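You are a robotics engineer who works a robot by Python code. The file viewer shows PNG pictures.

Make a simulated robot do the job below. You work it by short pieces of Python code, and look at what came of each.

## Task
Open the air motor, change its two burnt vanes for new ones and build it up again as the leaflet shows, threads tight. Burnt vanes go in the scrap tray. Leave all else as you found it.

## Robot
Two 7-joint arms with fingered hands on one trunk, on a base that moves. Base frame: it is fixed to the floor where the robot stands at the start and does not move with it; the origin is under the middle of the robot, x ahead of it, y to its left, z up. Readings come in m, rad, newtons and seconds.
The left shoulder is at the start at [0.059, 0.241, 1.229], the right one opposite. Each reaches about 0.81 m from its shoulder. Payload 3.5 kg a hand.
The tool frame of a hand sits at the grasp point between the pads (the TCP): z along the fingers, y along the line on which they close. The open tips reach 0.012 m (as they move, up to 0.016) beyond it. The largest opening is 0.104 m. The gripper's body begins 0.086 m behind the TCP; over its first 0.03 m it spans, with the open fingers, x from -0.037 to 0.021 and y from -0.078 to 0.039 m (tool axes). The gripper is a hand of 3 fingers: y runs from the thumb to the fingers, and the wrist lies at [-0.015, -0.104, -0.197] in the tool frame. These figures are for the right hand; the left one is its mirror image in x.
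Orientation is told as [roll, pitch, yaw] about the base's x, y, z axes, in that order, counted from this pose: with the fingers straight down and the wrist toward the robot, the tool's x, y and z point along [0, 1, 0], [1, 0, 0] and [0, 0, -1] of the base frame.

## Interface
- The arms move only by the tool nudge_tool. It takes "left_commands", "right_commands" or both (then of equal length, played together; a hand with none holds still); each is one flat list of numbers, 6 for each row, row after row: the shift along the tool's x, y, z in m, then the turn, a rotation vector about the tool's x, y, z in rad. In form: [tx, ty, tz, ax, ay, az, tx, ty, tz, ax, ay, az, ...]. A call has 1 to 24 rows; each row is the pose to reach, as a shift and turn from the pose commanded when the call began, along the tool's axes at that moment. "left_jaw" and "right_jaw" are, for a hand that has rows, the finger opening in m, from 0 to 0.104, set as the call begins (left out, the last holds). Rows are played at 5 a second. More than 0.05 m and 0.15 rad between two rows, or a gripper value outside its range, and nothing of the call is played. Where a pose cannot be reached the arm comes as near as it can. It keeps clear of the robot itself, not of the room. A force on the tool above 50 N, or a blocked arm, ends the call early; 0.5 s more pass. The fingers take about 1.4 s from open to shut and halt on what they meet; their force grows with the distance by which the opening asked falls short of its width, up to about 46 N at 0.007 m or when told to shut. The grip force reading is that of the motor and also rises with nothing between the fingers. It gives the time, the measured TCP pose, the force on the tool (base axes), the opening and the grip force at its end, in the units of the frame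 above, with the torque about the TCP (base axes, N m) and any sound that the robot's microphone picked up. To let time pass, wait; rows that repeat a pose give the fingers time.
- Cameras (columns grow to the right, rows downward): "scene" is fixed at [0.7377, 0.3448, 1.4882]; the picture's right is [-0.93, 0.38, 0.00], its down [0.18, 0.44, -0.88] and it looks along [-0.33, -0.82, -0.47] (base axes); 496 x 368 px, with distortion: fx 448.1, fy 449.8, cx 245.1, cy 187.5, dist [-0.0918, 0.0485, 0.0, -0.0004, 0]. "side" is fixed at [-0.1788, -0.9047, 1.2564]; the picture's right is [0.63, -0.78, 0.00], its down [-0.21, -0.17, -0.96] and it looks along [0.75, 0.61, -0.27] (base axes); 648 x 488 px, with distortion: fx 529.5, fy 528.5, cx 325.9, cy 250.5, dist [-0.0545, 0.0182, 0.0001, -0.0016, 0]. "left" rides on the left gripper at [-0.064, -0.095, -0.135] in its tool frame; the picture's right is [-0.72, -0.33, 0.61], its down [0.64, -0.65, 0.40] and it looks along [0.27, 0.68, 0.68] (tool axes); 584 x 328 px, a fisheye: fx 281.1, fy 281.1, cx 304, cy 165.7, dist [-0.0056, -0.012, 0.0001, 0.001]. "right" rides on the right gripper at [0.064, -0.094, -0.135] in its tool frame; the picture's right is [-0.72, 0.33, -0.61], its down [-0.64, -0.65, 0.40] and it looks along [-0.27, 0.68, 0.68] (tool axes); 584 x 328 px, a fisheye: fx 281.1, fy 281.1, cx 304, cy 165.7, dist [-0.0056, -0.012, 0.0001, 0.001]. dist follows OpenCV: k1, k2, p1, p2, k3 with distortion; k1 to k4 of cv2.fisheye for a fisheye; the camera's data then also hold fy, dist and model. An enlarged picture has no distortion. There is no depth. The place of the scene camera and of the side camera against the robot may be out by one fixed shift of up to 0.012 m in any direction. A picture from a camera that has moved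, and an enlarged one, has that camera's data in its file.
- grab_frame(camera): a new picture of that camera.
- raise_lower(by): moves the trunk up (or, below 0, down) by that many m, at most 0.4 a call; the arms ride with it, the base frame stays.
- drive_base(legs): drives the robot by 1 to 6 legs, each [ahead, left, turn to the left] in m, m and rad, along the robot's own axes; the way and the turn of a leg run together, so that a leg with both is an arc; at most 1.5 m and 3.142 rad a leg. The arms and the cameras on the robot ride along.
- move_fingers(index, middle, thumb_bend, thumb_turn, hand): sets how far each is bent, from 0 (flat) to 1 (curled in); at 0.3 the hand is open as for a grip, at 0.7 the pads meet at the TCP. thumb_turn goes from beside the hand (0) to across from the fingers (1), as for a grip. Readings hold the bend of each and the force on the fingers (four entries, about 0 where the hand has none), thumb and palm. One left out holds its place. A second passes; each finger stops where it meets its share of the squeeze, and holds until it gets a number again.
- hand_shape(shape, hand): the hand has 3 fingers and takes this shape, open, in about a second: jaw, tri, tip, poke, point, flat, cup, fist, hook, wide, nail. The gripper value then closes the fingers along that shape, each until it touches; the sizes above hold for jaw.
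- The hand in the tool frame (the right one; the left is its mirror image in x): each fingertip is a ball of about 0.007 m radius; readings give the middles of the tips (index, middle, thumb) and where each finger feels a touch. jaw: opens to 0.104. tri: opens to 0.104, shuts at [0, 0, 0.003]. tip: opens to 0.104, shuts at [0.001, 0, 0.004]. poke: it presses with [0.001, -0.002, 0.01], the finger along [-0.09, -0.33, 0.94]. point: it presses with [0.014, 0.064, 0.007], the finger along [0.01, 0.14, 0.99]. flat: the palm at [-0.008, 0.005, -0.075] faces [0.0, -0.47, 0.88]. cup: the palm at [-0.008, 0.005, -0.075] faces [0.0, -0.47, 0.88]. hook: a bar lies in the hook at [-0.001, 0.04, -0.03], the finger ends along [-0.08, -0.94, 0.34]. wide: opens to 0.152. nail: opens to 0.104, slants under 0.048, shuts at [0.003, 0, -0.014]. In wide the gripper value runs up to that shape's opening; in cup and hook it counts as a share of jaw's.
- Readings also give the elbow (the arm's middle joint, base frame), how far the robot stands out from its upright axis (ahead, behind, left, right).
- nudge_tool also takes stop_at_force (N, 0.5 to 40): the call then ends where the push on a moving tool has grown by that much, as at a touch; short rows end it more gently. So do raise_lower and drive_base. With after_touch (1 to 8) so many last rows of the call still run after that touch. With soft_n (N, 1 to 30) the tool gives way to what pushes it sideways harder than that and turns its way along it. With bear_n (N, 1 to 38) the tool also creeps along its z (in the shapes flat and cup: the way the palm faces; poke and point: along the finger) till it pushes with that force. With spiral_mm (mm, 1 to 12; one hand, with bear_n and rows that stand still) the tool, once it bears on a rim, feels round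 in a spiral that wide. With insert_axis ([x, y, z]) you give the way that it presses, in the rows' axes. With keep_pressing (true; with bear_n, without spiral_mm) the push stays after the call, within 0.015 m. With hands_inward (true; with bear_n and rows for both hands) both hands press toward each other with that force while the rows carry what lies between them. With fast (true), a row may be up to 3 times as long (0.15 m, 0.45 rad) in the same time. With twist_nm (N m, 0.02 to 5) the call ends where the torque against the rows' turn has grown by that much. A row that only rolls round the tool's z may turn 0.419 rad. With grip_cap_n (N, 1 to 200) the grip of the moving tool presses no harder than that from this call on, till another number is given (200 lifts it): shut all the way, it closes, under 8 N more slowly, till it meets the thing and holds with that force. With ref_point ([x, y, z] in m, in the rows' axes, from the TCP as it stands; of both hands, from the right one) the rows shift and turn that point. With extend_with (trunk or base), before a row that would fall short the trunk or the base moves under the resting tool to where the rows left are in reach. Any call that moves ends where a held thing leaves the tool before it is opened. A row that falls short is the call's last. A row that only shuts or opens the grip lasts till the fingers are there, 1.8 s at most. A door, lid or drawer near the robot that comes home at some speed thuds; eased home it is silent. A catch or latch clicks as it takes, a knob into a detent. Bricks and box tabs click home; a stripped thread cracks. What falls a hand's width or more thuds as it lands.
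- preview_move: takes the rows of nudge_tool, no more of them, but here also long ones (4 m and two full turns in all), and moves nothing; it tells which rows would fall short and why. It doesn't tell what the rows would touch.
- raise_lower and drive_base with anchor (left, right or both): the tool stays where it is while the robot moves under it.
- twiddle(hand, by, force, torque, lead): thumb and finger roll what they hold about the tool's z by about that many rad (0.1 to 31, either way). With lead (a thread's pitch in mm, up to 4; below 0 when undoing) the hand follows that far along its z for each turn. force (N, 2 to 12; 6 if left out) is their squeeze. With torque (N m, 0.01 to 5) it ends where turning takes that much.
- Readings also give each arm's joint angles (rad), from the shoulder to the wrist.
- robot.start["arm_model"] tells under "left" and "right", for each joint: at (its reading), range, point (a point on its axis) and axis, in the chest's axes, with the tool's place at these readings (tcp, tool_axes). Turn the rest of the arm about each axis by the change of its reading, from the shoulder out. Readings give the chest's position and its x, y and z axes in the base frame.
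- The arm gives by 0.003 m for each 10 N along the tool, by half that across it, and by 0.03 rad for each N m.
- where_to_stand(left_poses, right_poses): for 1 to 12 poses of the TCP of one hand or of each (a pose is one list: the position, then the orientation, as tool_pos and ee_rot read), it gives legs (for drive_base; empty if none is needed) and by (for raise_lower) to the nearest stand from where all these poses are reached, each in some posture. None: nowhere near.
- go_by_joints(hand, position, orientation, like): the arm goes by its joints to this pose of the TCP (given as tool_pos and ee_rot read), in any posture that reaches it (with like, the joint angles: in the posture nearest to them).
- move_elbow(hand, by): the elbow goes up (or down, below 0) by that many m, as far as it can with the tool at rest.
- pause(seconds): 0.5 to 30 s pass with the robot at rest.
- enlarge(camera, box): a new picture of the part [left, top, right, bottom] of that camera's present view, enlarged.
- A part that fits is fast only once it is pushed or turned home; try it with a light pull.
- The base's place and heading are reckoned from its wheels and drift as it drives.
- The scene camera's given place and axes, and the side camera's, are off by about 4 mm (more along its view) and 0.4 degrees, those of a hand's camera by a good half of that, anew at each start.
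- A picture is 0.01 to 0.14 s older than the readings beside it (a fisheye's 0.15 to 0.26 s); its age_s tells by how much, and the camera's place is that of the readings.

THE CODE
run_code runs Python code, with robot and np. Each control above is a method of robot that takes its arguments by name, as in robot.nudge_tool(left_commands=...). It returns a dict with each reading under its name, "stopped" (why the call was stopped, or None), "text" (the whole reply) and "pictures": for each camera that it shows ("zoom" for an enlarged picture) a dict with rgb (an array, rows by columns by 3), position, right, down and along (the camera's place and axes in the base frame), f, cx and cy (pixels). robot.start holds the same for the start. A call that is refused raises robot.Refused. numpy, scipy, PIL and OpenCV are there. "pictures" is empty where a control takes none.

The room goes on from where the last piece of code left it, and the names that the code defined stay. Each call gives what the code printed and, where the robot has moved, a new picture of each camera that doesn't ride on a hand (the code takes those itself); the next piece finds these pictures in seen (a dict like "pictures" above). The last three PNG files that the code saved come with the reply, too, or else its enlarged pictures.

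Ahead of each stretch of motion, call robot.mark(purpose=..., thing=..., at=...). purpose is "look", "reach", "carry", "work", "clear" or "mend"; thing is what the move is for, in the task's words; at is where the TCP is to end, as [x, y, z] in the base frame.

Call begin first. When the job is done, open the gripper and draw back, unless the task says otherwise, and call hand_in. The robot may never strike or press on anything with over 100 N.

Request:
begin()

```text
The code runs in /workdir/runs/start0.
t: 0.0
left_tool_pos: [0.481, -0.0041, 1.2811]
left_ee_rot: [-0.001, 0.001, -0.001]
left_contact_force: [0.7, 0.2, 0.1]
left_ft_torque: [-0.05, 0.0, 0.01]
left_grip_width: 0.1037
left_grasp_force: 0.0
left_shape: jaw
left_bend: [0.3, 0.3, 0.3, 0.97]
left_finger forces: [0.0, 0.0, 0.0, 0.1, 0.1, 0.0]
left_fingertips: [[-0.0057, 0.0583, 0.0025], [0.011, 0.0591, 0.0045], [0.0007, -0.059, 0.0016]]
left_joint angles: [1.943, 0.089, -1.026, 1.499, 1.11, -2.011, 1.199]
left_elbow: [0.3466, 0.2427, 1.3233]
right_tool_pos: [0.3296, -0.3483, 1.2254]
right_ee_rot: [0.0, -0.001, 0.0]
right_contact_force: [-0.4, 0.0, 0.1]
right_ft_torque: [-0.01, 0.02, 0.03]
right_grip_width: 0.1038
right_grasp_force: 0.0
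right_shape: jaw
right_bend: [0.3, 0.3, 0.3, 0.97]
right_finger forces: [0.0, 0.1, 0.0, 0.0, 0.1, 0.0]
right_fingertips: [[0.0063, 0.0584, 0.003], [-0.0107, 0.0595, 0.0038], [0.0005, -0.0589, 0.0029]]
right_joint angles: [0.756, 2.149, -0.086, 2.321, 1.97, -1.134, 0.635]
right_elbow: [-0.0184, -0.4968, 1.3764]
trunk travel left (down, up): [-0.325, 0.429]
robot x, y, heading: [-0.0018, -0.0007, 0.003]
stands out: [0.557, 0.24, 0.311, 0.572]
chest position: [0.0386, -0.0002, 1.2306]
chest axes: [[0.9941, 0.0, -0.1082], [0.0, 1.0, 0.0], [0.1082, 0.0, 0.9941]]
at 0 s; pictures: scene, side
```

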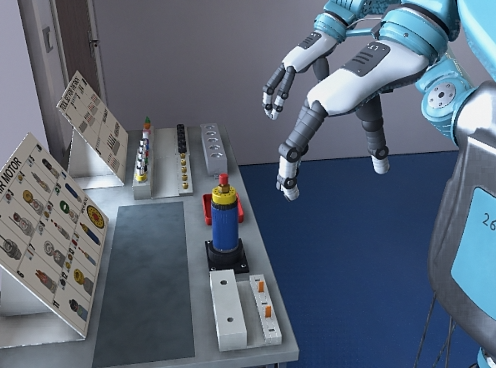

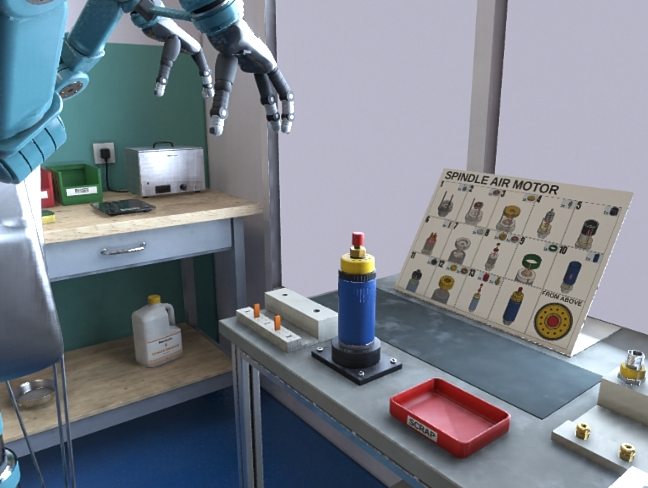

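```python
from PIL import Image
import os
def save(p,name):
    Image.fromarray(p['rgb']).save(name)
def zoom(cam,box,name):
    r=robot.enlarge(camera=cam,box=box)
    p=r['pictures']['zoom']; save(p,name); return p
p1=zoom('side',[390,160,640,360],'z1.png')
p2=zoom('side',[220,220,420,390],'z2.png')
p3=zoom('scene',[0,120,130,350],'z3.png')
print(p1['rgb'].shape,{k:v for k,v in p1.items() if k!='rgb'})
print({k:v for k,v in robot.start.items() if k not in('pictures','text')})
```

```text
(488, 648, 3) {'position': array([-0.1788, -0.9047,  1.2564]), 'right': array([ 0.6313, -0.7756,  0.    ]), 'down': array([-0.2075, -0.1689, -0.9636]), 'along': array([ 0.7473,  0.6083, -0.2675]), 'f': 1261.6, 'cx': -135.4, 'cy': 220.5, 'age_s': 0.023}
{'stopped': None, 't': 0.0, 'left_tool_pos': [0.481, -0.0041, 1.2811], 'left_ee_rot': [-0.001, 0.001, -0.001], 'left_contact_force': [0.7, 0.2, 0.1], 'left_ft_torque': [-0.05, 0.0, 0.01], 'left_grip_width': 0.1037, 'left_grasp_force': 0.0, 'left_shape': 'jaw', 'left_bend': [0.3, 0.3, 0.3, 0.97], 'left_finger forces': [0.0, 0.0, 0.0, 0.1, 0.1, 0.0], 'left_fingertips': [[-0.0057, 0.0583, 0.0025], [0.011, 0.0591, 0.0045], [0.0007, -0.059, 0.0016]], 'left_joint angles': [1.943, 0.089, -1.026, 1.499, 1.11, -2.011, 1.199], 'left_elbow': [0.3466, 0.2427, 1.3233], 'right_tool_pos': [0.3296, -0.3483, 1.2254], 'right_ee_rot': [0.0, -0.001, 0.0], 'right_contact_force': [-0.4, 0.0, 0.1], 'right_ft_torque': [-0.01, 0.02, 0.03], 'right_grip_width': 0.1038, 'right_grasp_force': 0.0, 'right_shape': 'jaw', 'right_bend': [0.3, 0.3, 0.3, 0.97], 'right_finger forces': [0.0, 0.1, 0.0, 0.0, 0.1, 0.0], 'right_fingertips': [[0.0063, 0.0584, 0.003], [-0.0107, 0.0595, 0.0038], [0.0005, -0.0589, 0.0029]], 'right_joint angles': [0.756, 2.149, -0.086, 2.321, 1.97,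 -1.134, 0.635], 'right_elbow': [-0.0184, -0.4968, 1.3764], 'trunk travel left (down, up)': [-0.325, 0.429], 'robot x, y, heading': [-0.0018, -0.0007, 0.003], 'stands out': [0.557, 0.24, 0.311, 0.572], 'chest position': [0.0386, -0.0002, 1.2306], 'chest axes': [[0.9941, 0.0, -0.1082], [0.0, 1.0, 0.0], [0.1082, 0.0, 0.9941]], 'arm_model': {'left': {'at': [1.94238, 0.08971, -1.02573, 1.49994, 1.11055, -2.0101, 1.19887], 'range': [[-1.15192, 2.96706], [-0.40143, 2.56563], [-2.56563, 2.56563], [0.03491, 2.51327], [-2.86234, 2.86234], [-2.00713, 2.00713], [-3.00197, 3.00197]], 'point': [[0.02, 0.1735, 0.0], [0.02, 0.2405, 0.0], [0.104, 0.2486, 0.0327], [0.2965, 0.2431, 0.1238], [0.3188, 0.1723, 0.1808], [0.3092, 0.0127, 0.2821], [0.3468, 0.0127, 0.242]], 'axis': [[0.0, -1.0, 0.0], [-0.3631, 0.0, 0.9317], [-0.928, -0.0896, -0.3617], [0.3538, -0.5164, -0.7798], [0.0509, 0.8431, -0.5353], [-0.6796, -0.3635, -0.6372], [-0.684, 0.0001, 0.7295]], 'slides': [False, False, False, False, False, False, False], 'tcp': [0.4342, -0.0025, 0.0972], 'tool_axes': [[0.0, 1.0, -0.0001], [0.9942, 0.0, 0.1072], [0.1072, -0.0001, -0.9942]]}, 'right': {'at': [0.75608, 2.14798, -0.0857, 2.32146, 1.96995, -1.13377, 0.63513], 'range': [[-1.15192, 2.96706], [-0.40143, 2.56563], [-2.56563, 2.56563], [0.03491, 2.51327], [-2.86234, 2.86234], [-2.00713, 2.00713], [-3.00197, 3.00197]], 'point': [[0.02, -0.1735, 0.0], [0.02, -0.2405, 0.0], [-0.0139, -0.3163, 0.0359], [-0.0707, -0.4946, 0.1379], [0.0098, -0.4653, 0.1756], [0.1653, -0.3635, 0.2117], [0.203, -0.3635, 0.1716]], 'axis': [[0.0, -1.0, 0.0], [-0.7276, 0.0, -0.686], [-0.3743, -0.838, 0.397], [-0.5105, 0.5436, 0.6662], [0.8214, 0.5375, 0.1908], [0.4328, -0.8052, 0.4053], [0.6842, 0.0006, -0.7293]], 'slides': [False, False, False, False, False, False,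 False], 'tcp': [0.2904, -0.3482, 0.0268], 'tool_axes': [[-0.0002, 1.0, 0.0007], [0.9942, 0.0001, 0.1076], [0.1076, 0.0007, -0.9942]]}}}
at 0 s; pictures: z1.png, z2.png, z3.png
```

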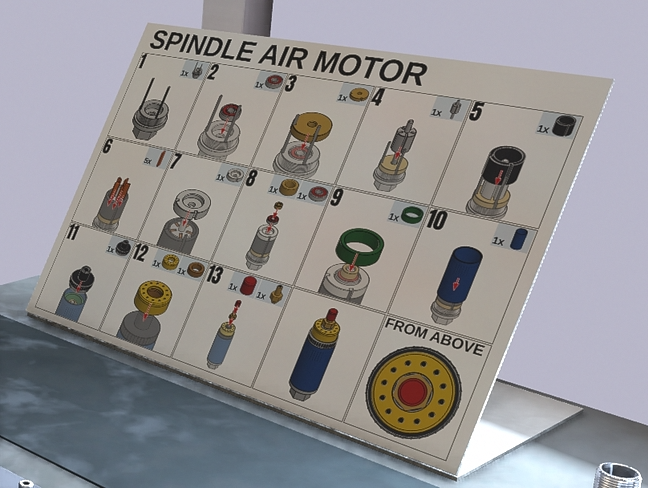

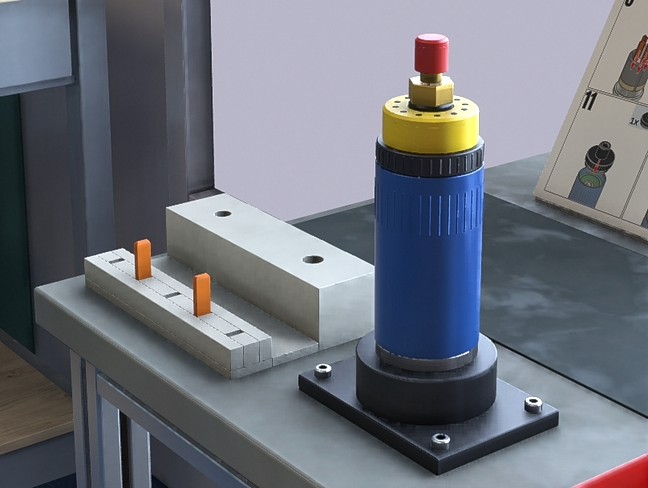

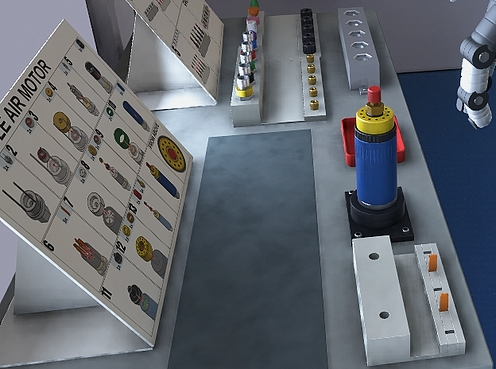

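```python
def big(cam,box,name,s=2):
    r=robot.enlarge(camera=cam,box=box)
    p=r['pictures']['zoom']
    im=Image.fromarray(p['rgb']); im=im.resize((im.width*s,im.height*s),Image.LANCZOS); im.save(name); return p
big('side',[425,175,533,256],'z1.png')
big('side',[515,185,623,266],'z2.png')
big('side',[400,235,508,316],'z3.png')
```

```text
at 0 s; pictures: z1.png, z2.png, z3.png
```

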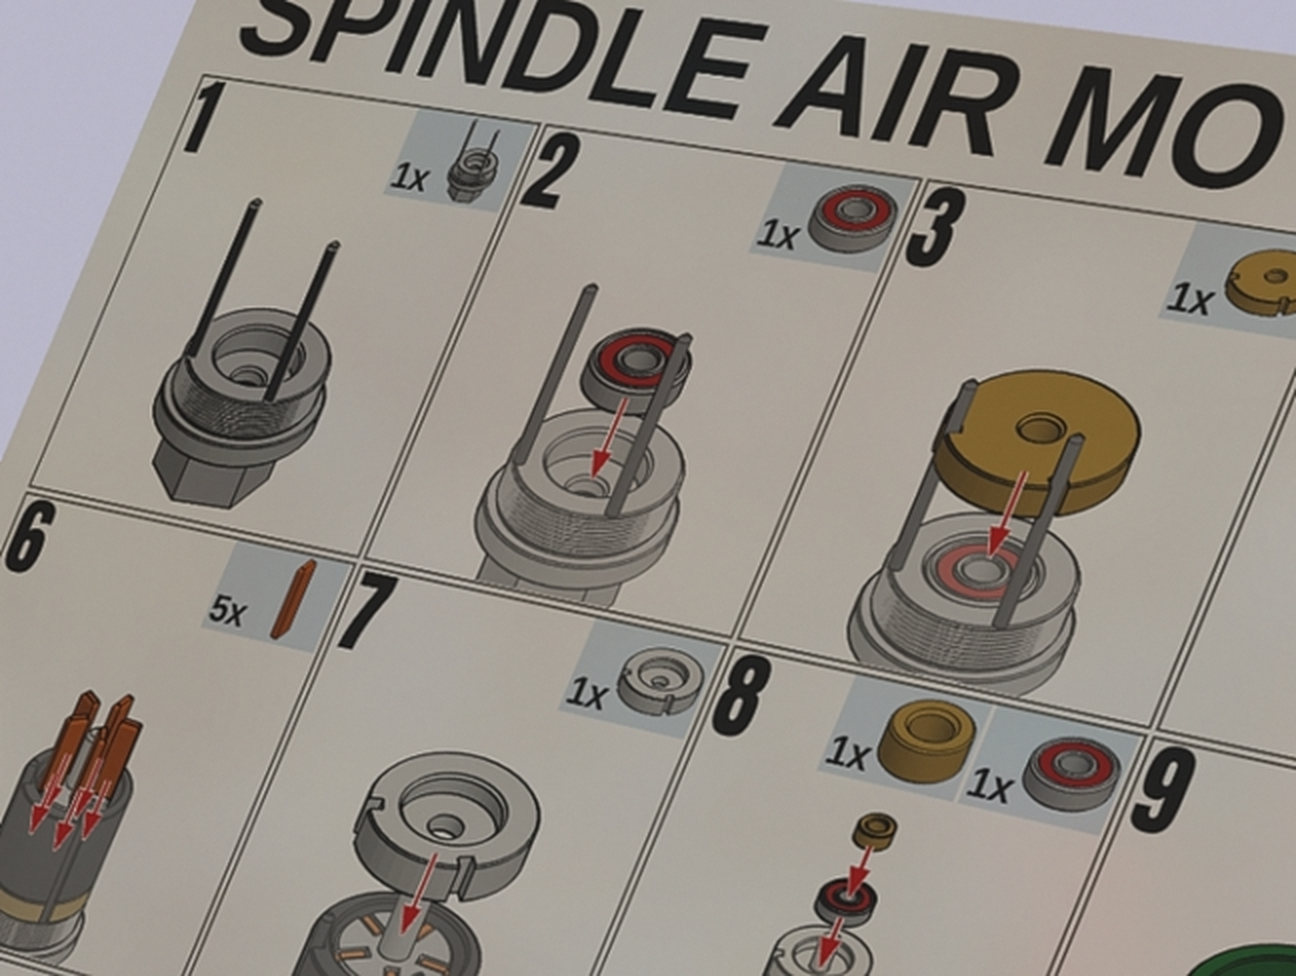

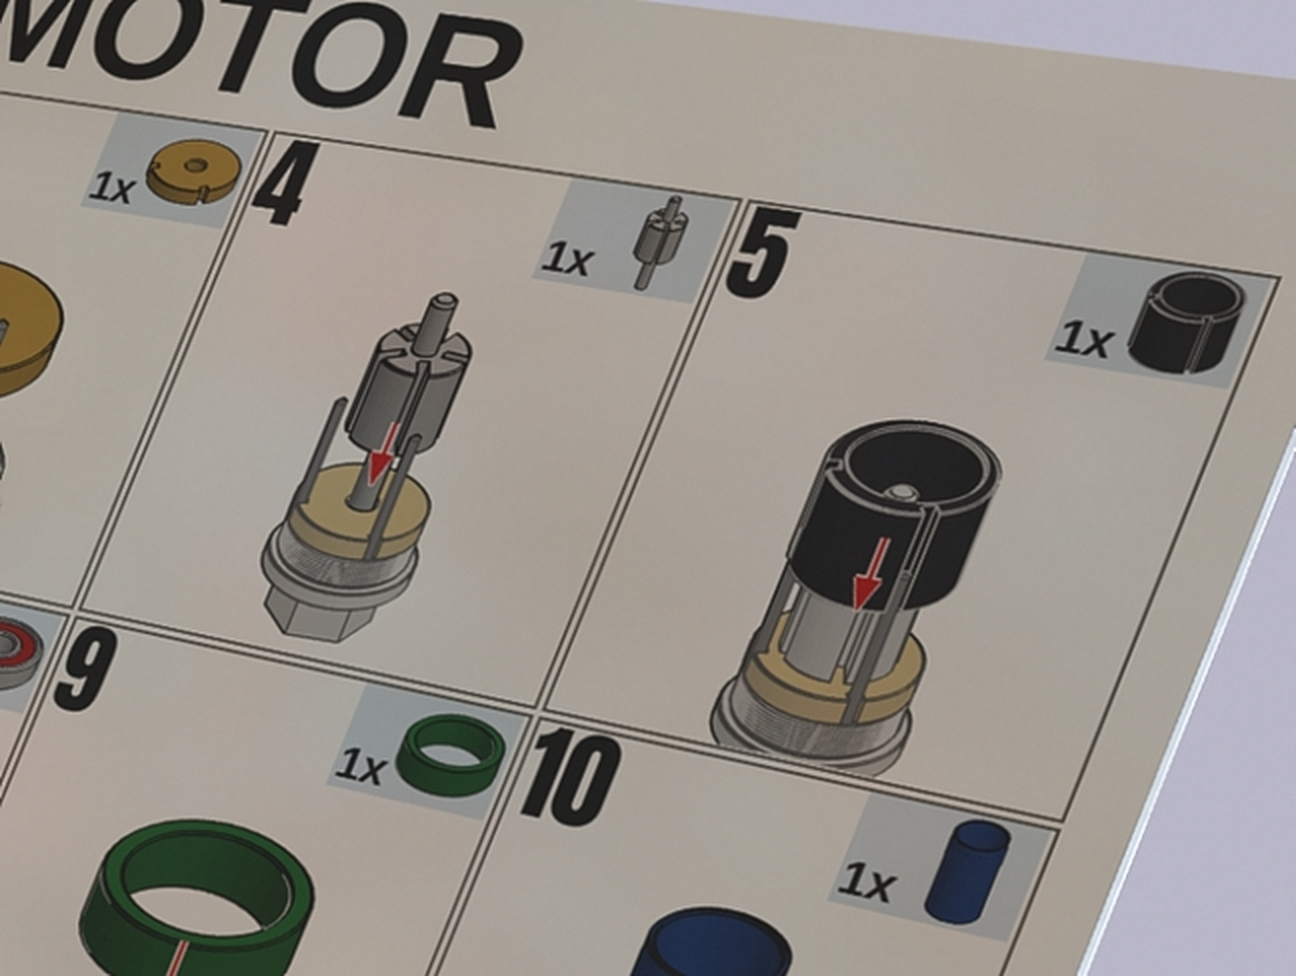

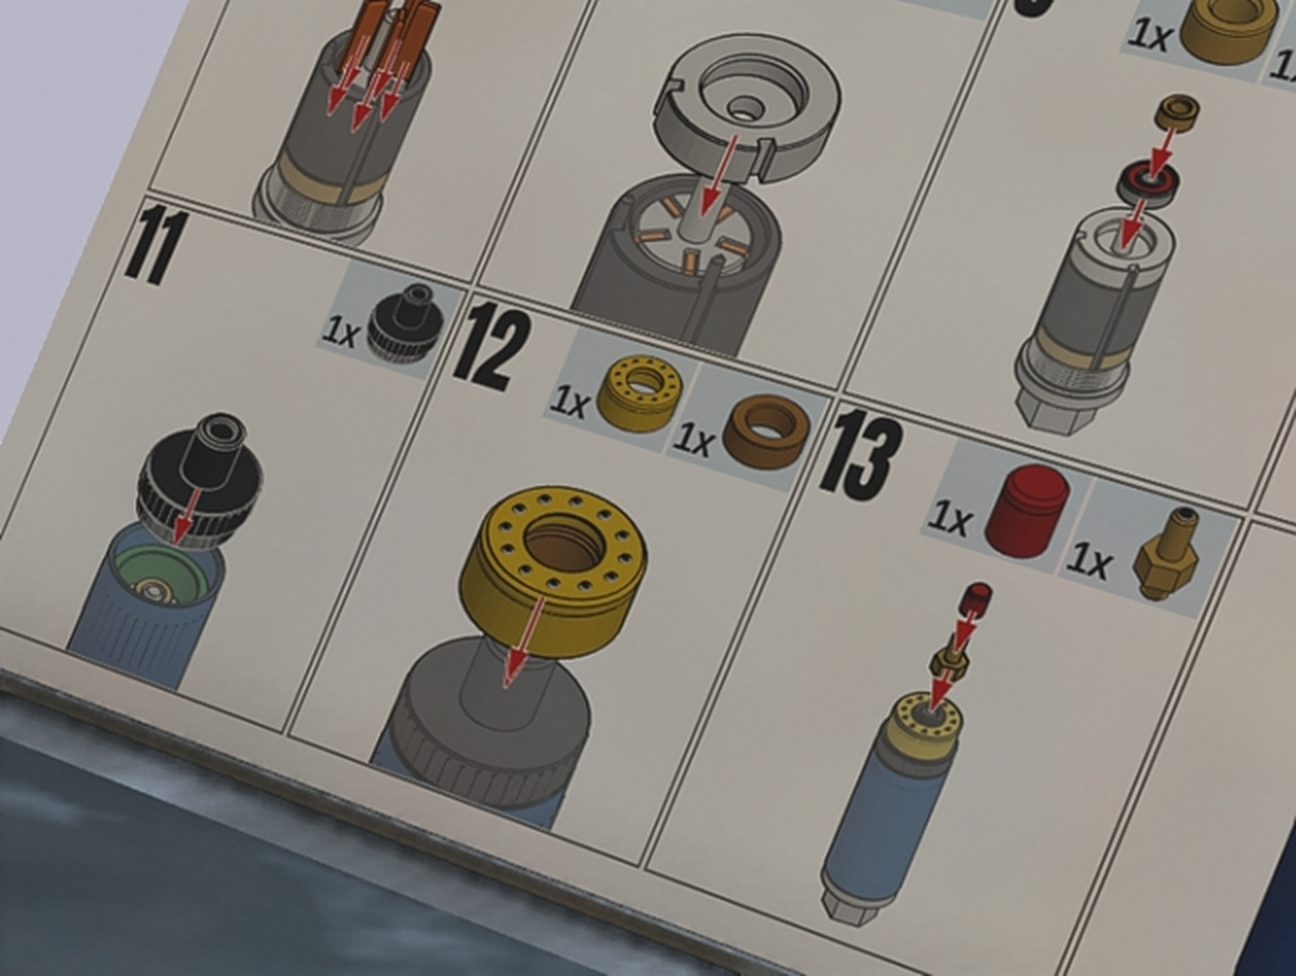

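```python
big('side',[495,230,603,311],'z1.png')
big('side',[485,275,593,356],'z2.png')
big('side',[305,222,413,303],'z3.png')
```

```text
at 0 s; pictures: z1.png, z2.png, z3.png
```

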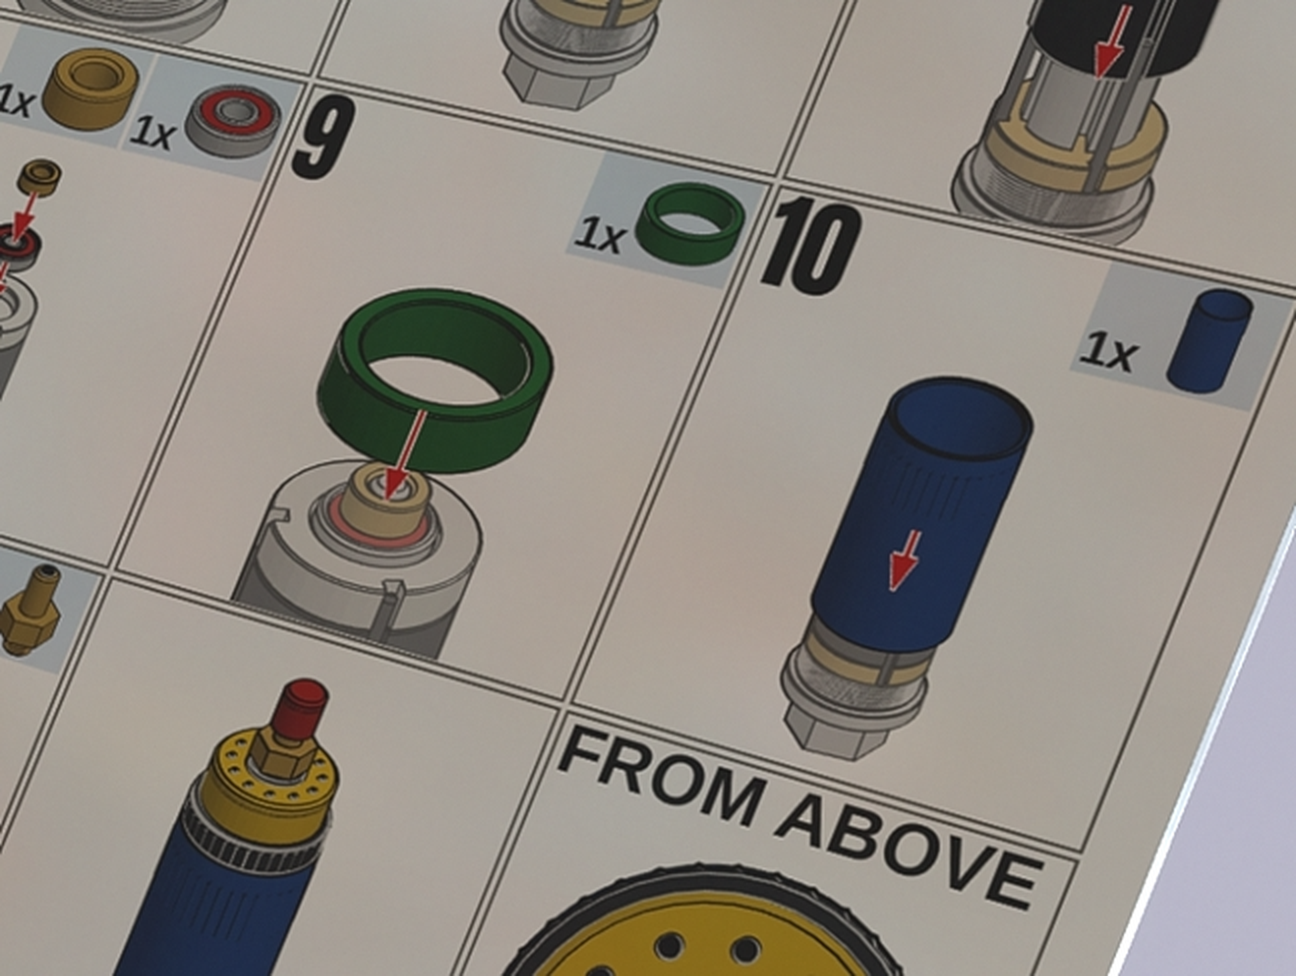

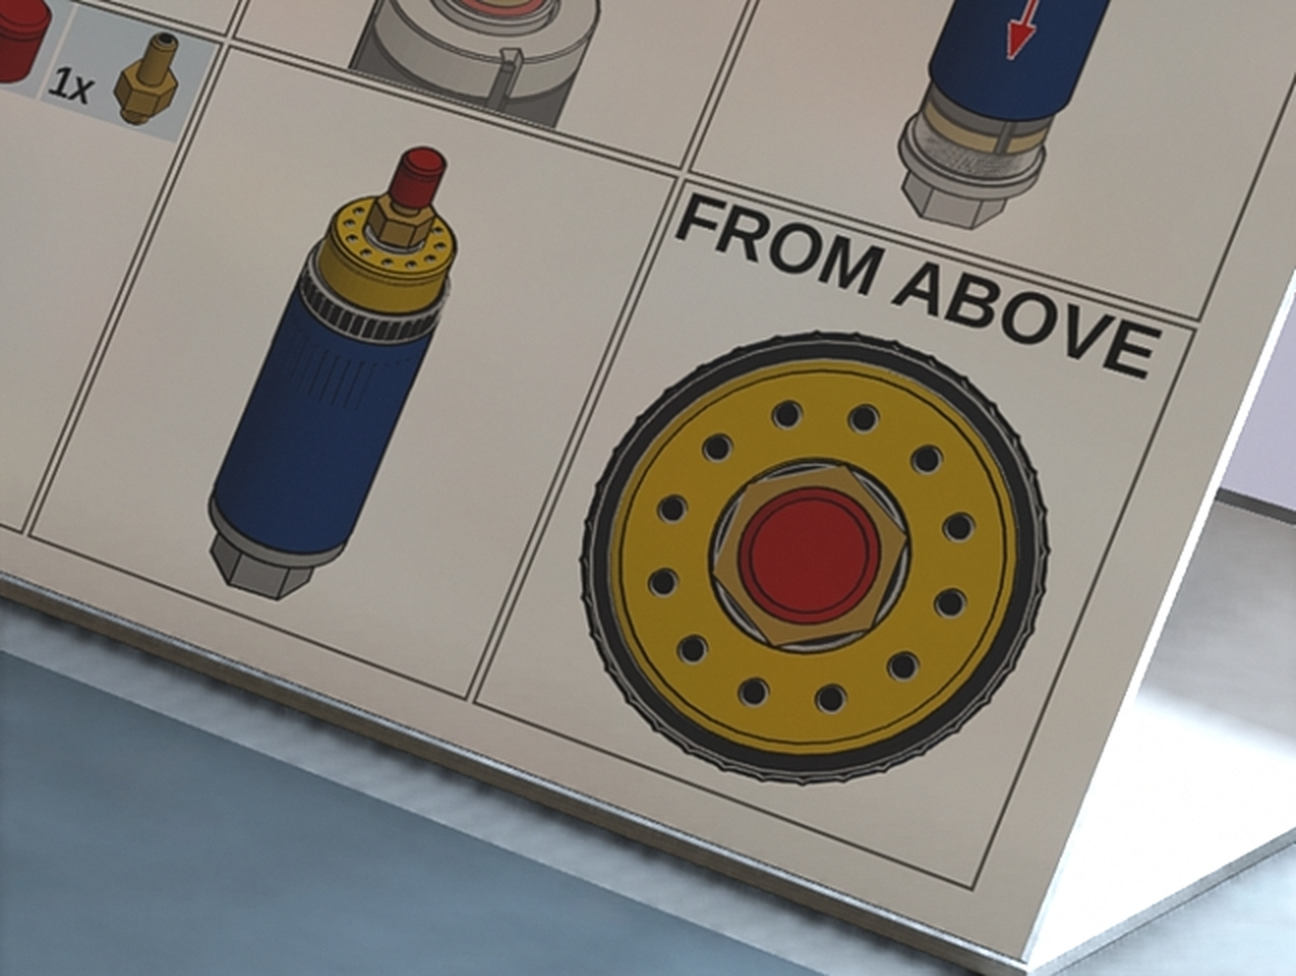

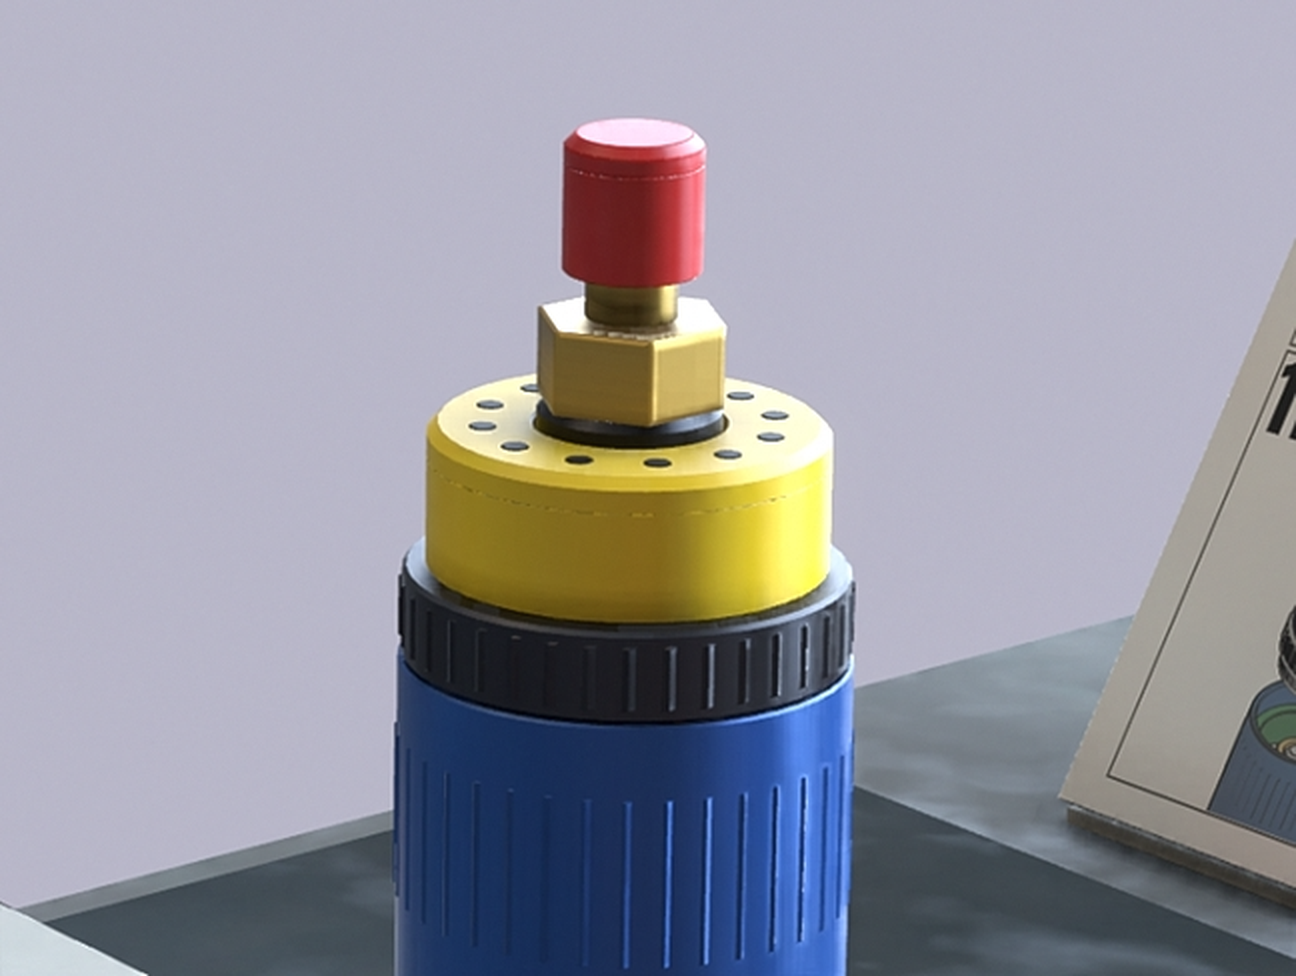

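```python
big('scene',[195,245,305,360],'z1.png',3)
big('scene',[110,105,250,210],'z2.png',3)
big('scene',[185,165,265,285],'z3.png',3)
```

```text
at 0 s; pictures: z1.png, z2.png, z3.png
```

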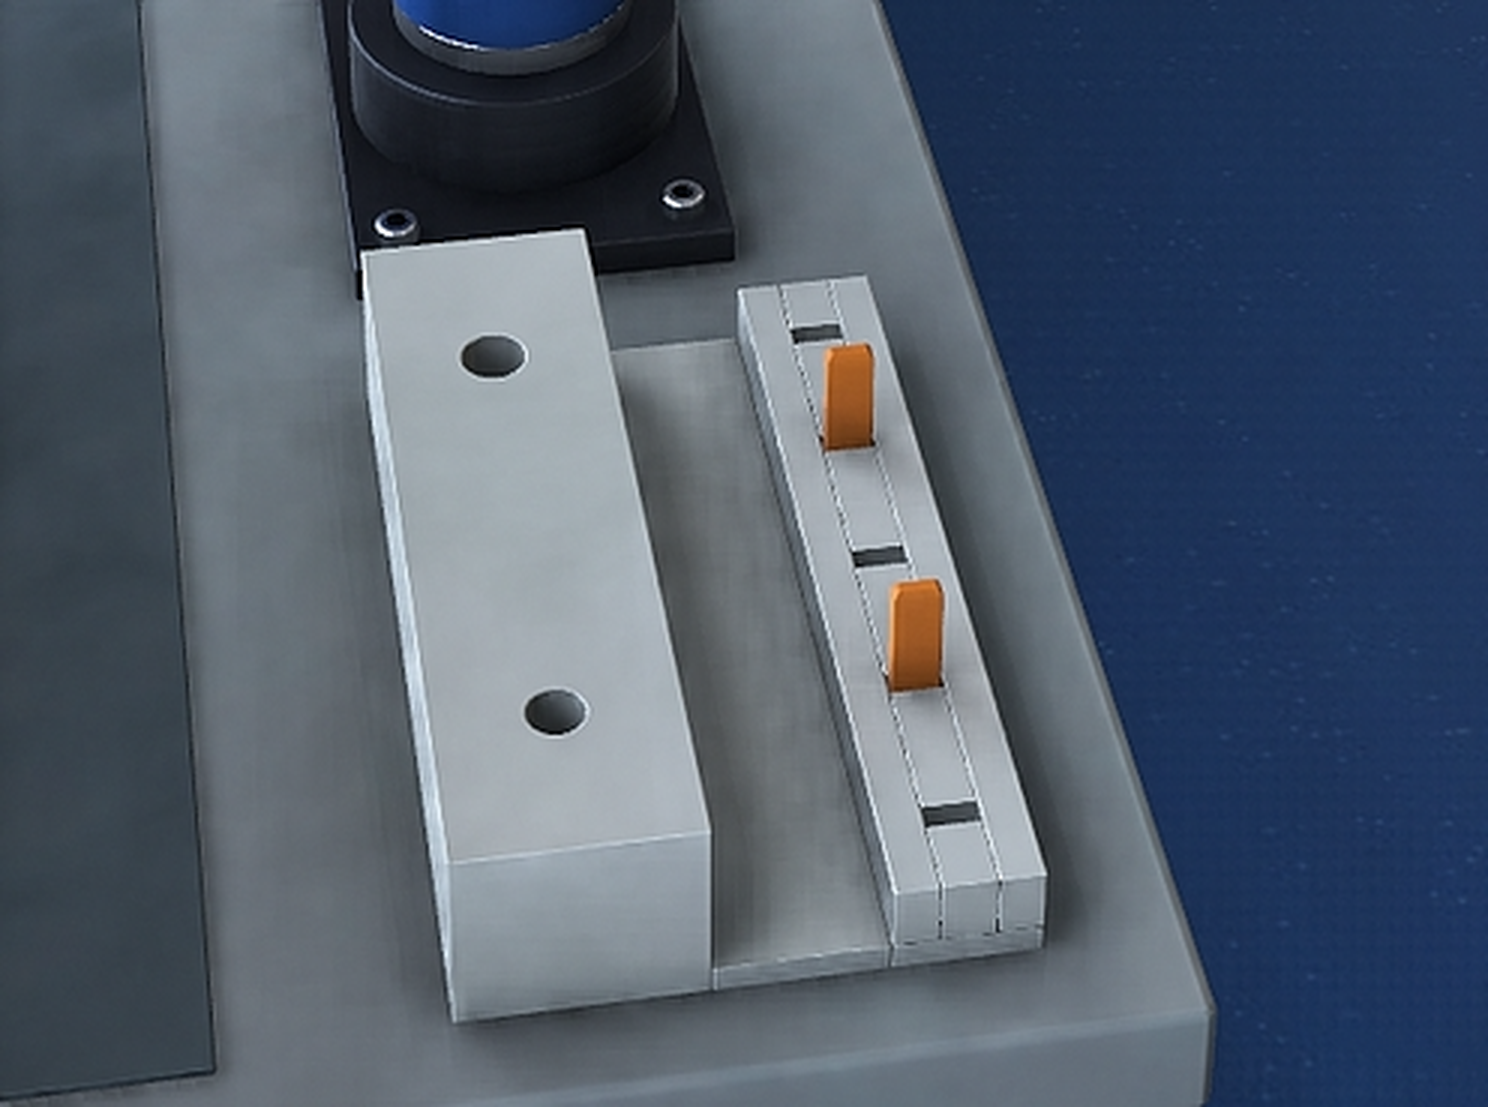

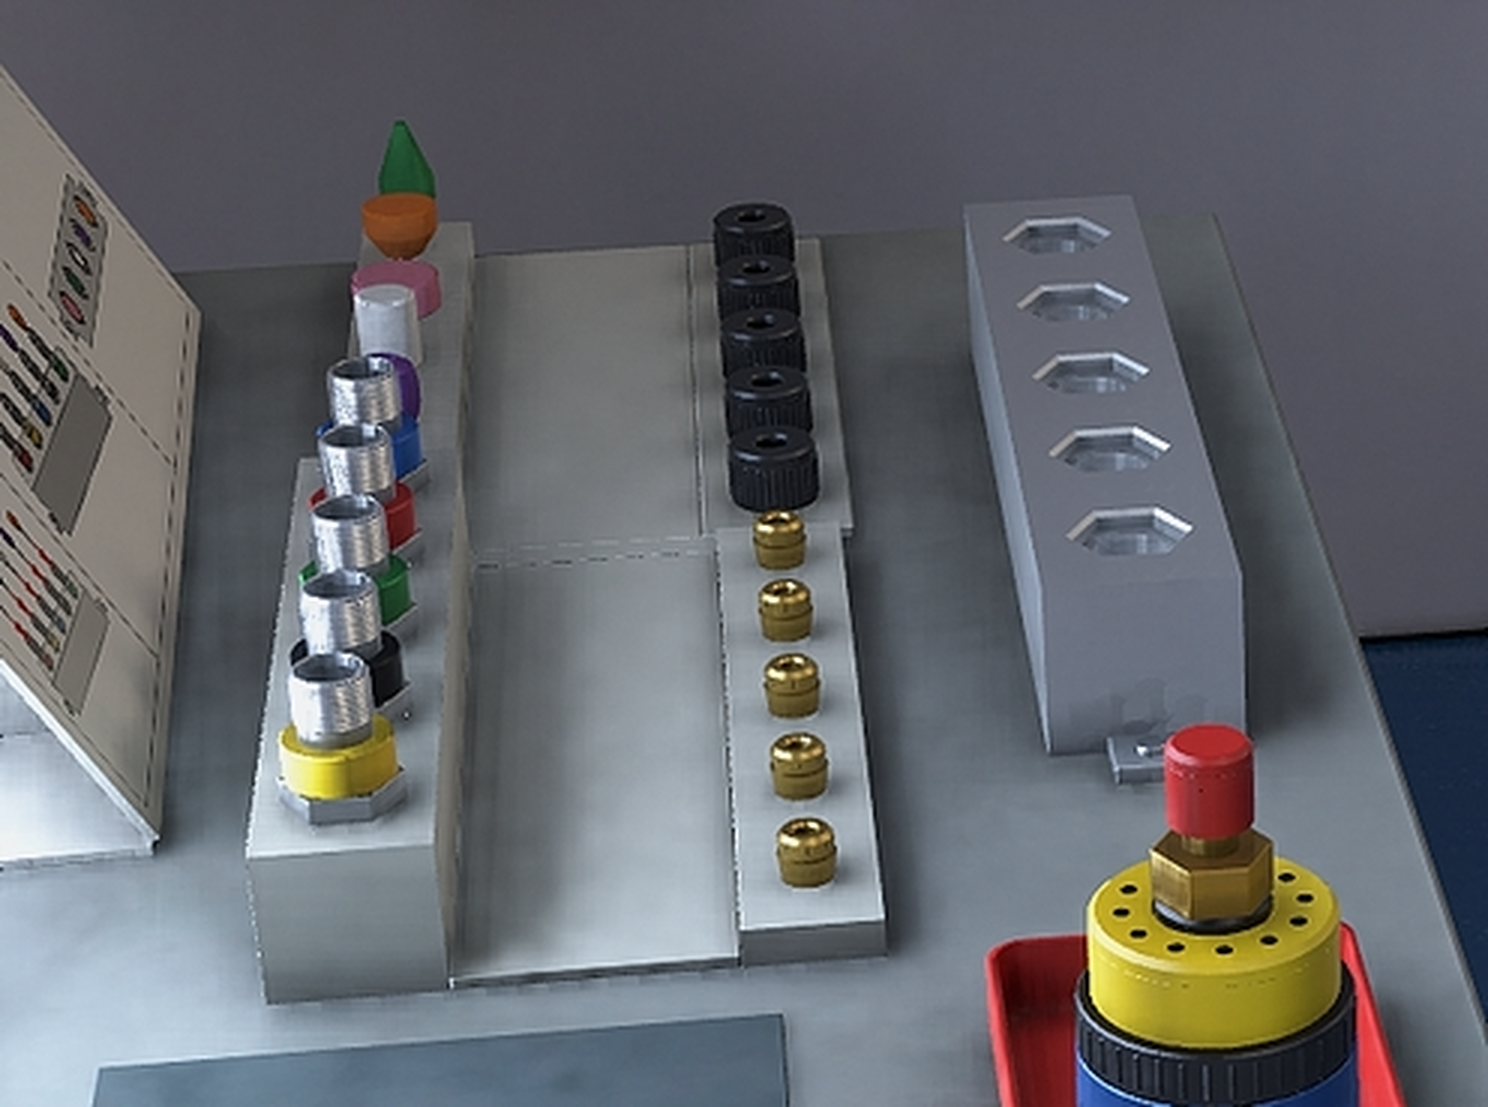

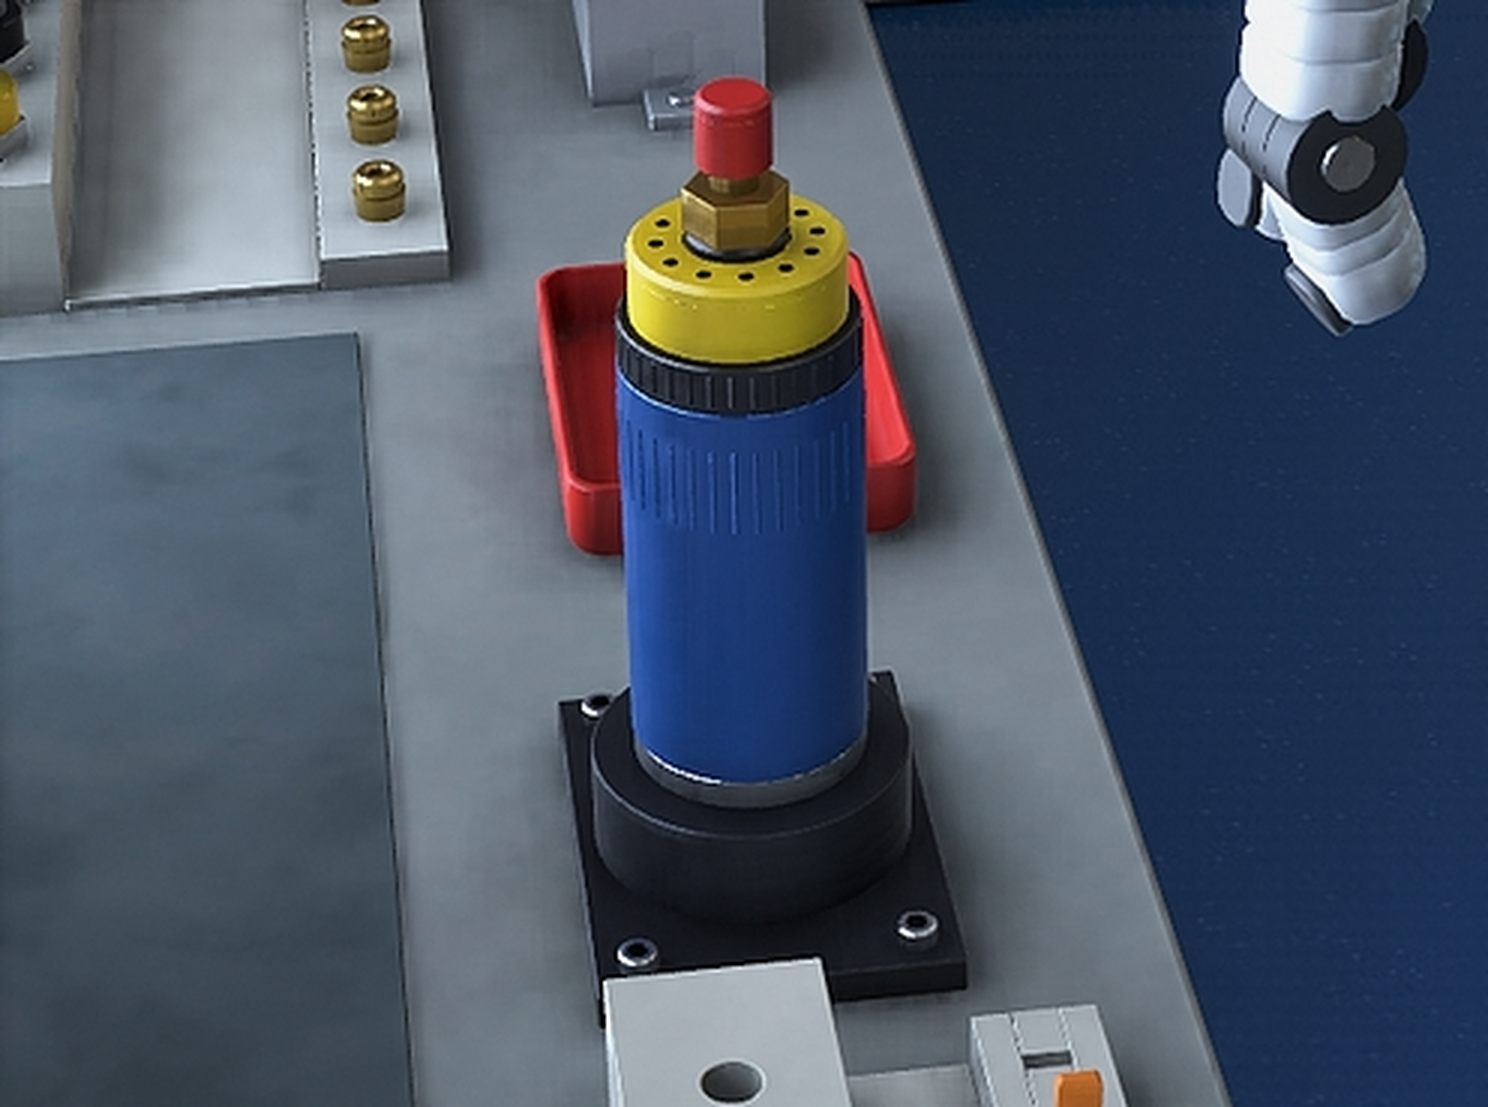

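```python
import cv2
from scipy.spatial.transform import Rotation as R
np.set_printoptions(precision=4,suppress=True,linewidth=150)
P={}
def big(cam,box,name,s=2):
    r=robot.enlarge(camera=cam,box=box)
    p=dict(r['pictures']['zoom']); p['s']=s
    im=Image.fromarray(p['rgb']); im=im.resize((im.width*s,im.height*s),Image.LANCZOS); im.save(name+'.png'); P[name]=p; return p
def ray(p,u,v):
    s=p.get('s',1)
    u=(u+0.5)/s-0.5; v=(v+0.5)/s-0.5
    d=np.array(p['along'])+np.array(p['right'])*(u-p['cx'])/p['f']+np.array(p['down'])*(v-p['cy'])/p['f']
    return np.array(p['position']),d/np.linalg.norm(d)
def proj(p,X):
    s=p.get('s',1)
    d=np.array(X)-p['position']; z=d@p['along']
    u=p['cx']+p['f']*(d@p['right'])/z; v=p['cy']+p['f']*(d@p['down'])/z
    return np.stack([(u+0.5)*s-0.5,(v+0.5)*s-0.5],-1)
def tri(*obs):
    A=np.zeros((3,3));b=np.zeros(3);rs=[]
    for p,u,v in obs:
        o,d=ray(p,u,v);M=np.eye(3)-np.outer(d,d);A+=M;b+=M@o;rs.append((o,M))
    X=np.linalg.solve(A,b)
    return X,[round(float(np.linalg.norm(M@(X-o))),4) for o,M in rs]
def onz(p,u,v,z):
    o,d=ray(p,u,v);return o+d*(z-o[2])/d[2]
sA=big('side',[305,222,413,303],'sA',2)
cA=big('scene',[185,165,265,285],'cA',3)
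cB=big('scene',[195,245,305,360],'cB',3)
sB=big('side',[225,275,345,365],'sB',2)
sC=big('side',[300,320,410,400],'sC',2)
sD=big('side',[370,300,648,488],'sD',2)
print(tri((sA,635,132),(cA,733,96)))
```

```text
(array([ 0.4613, -0.4488,  1.0681]), [0.0021, 0.0021])
at 0 s; pictures: sB.png, sC.png, sD.png
```

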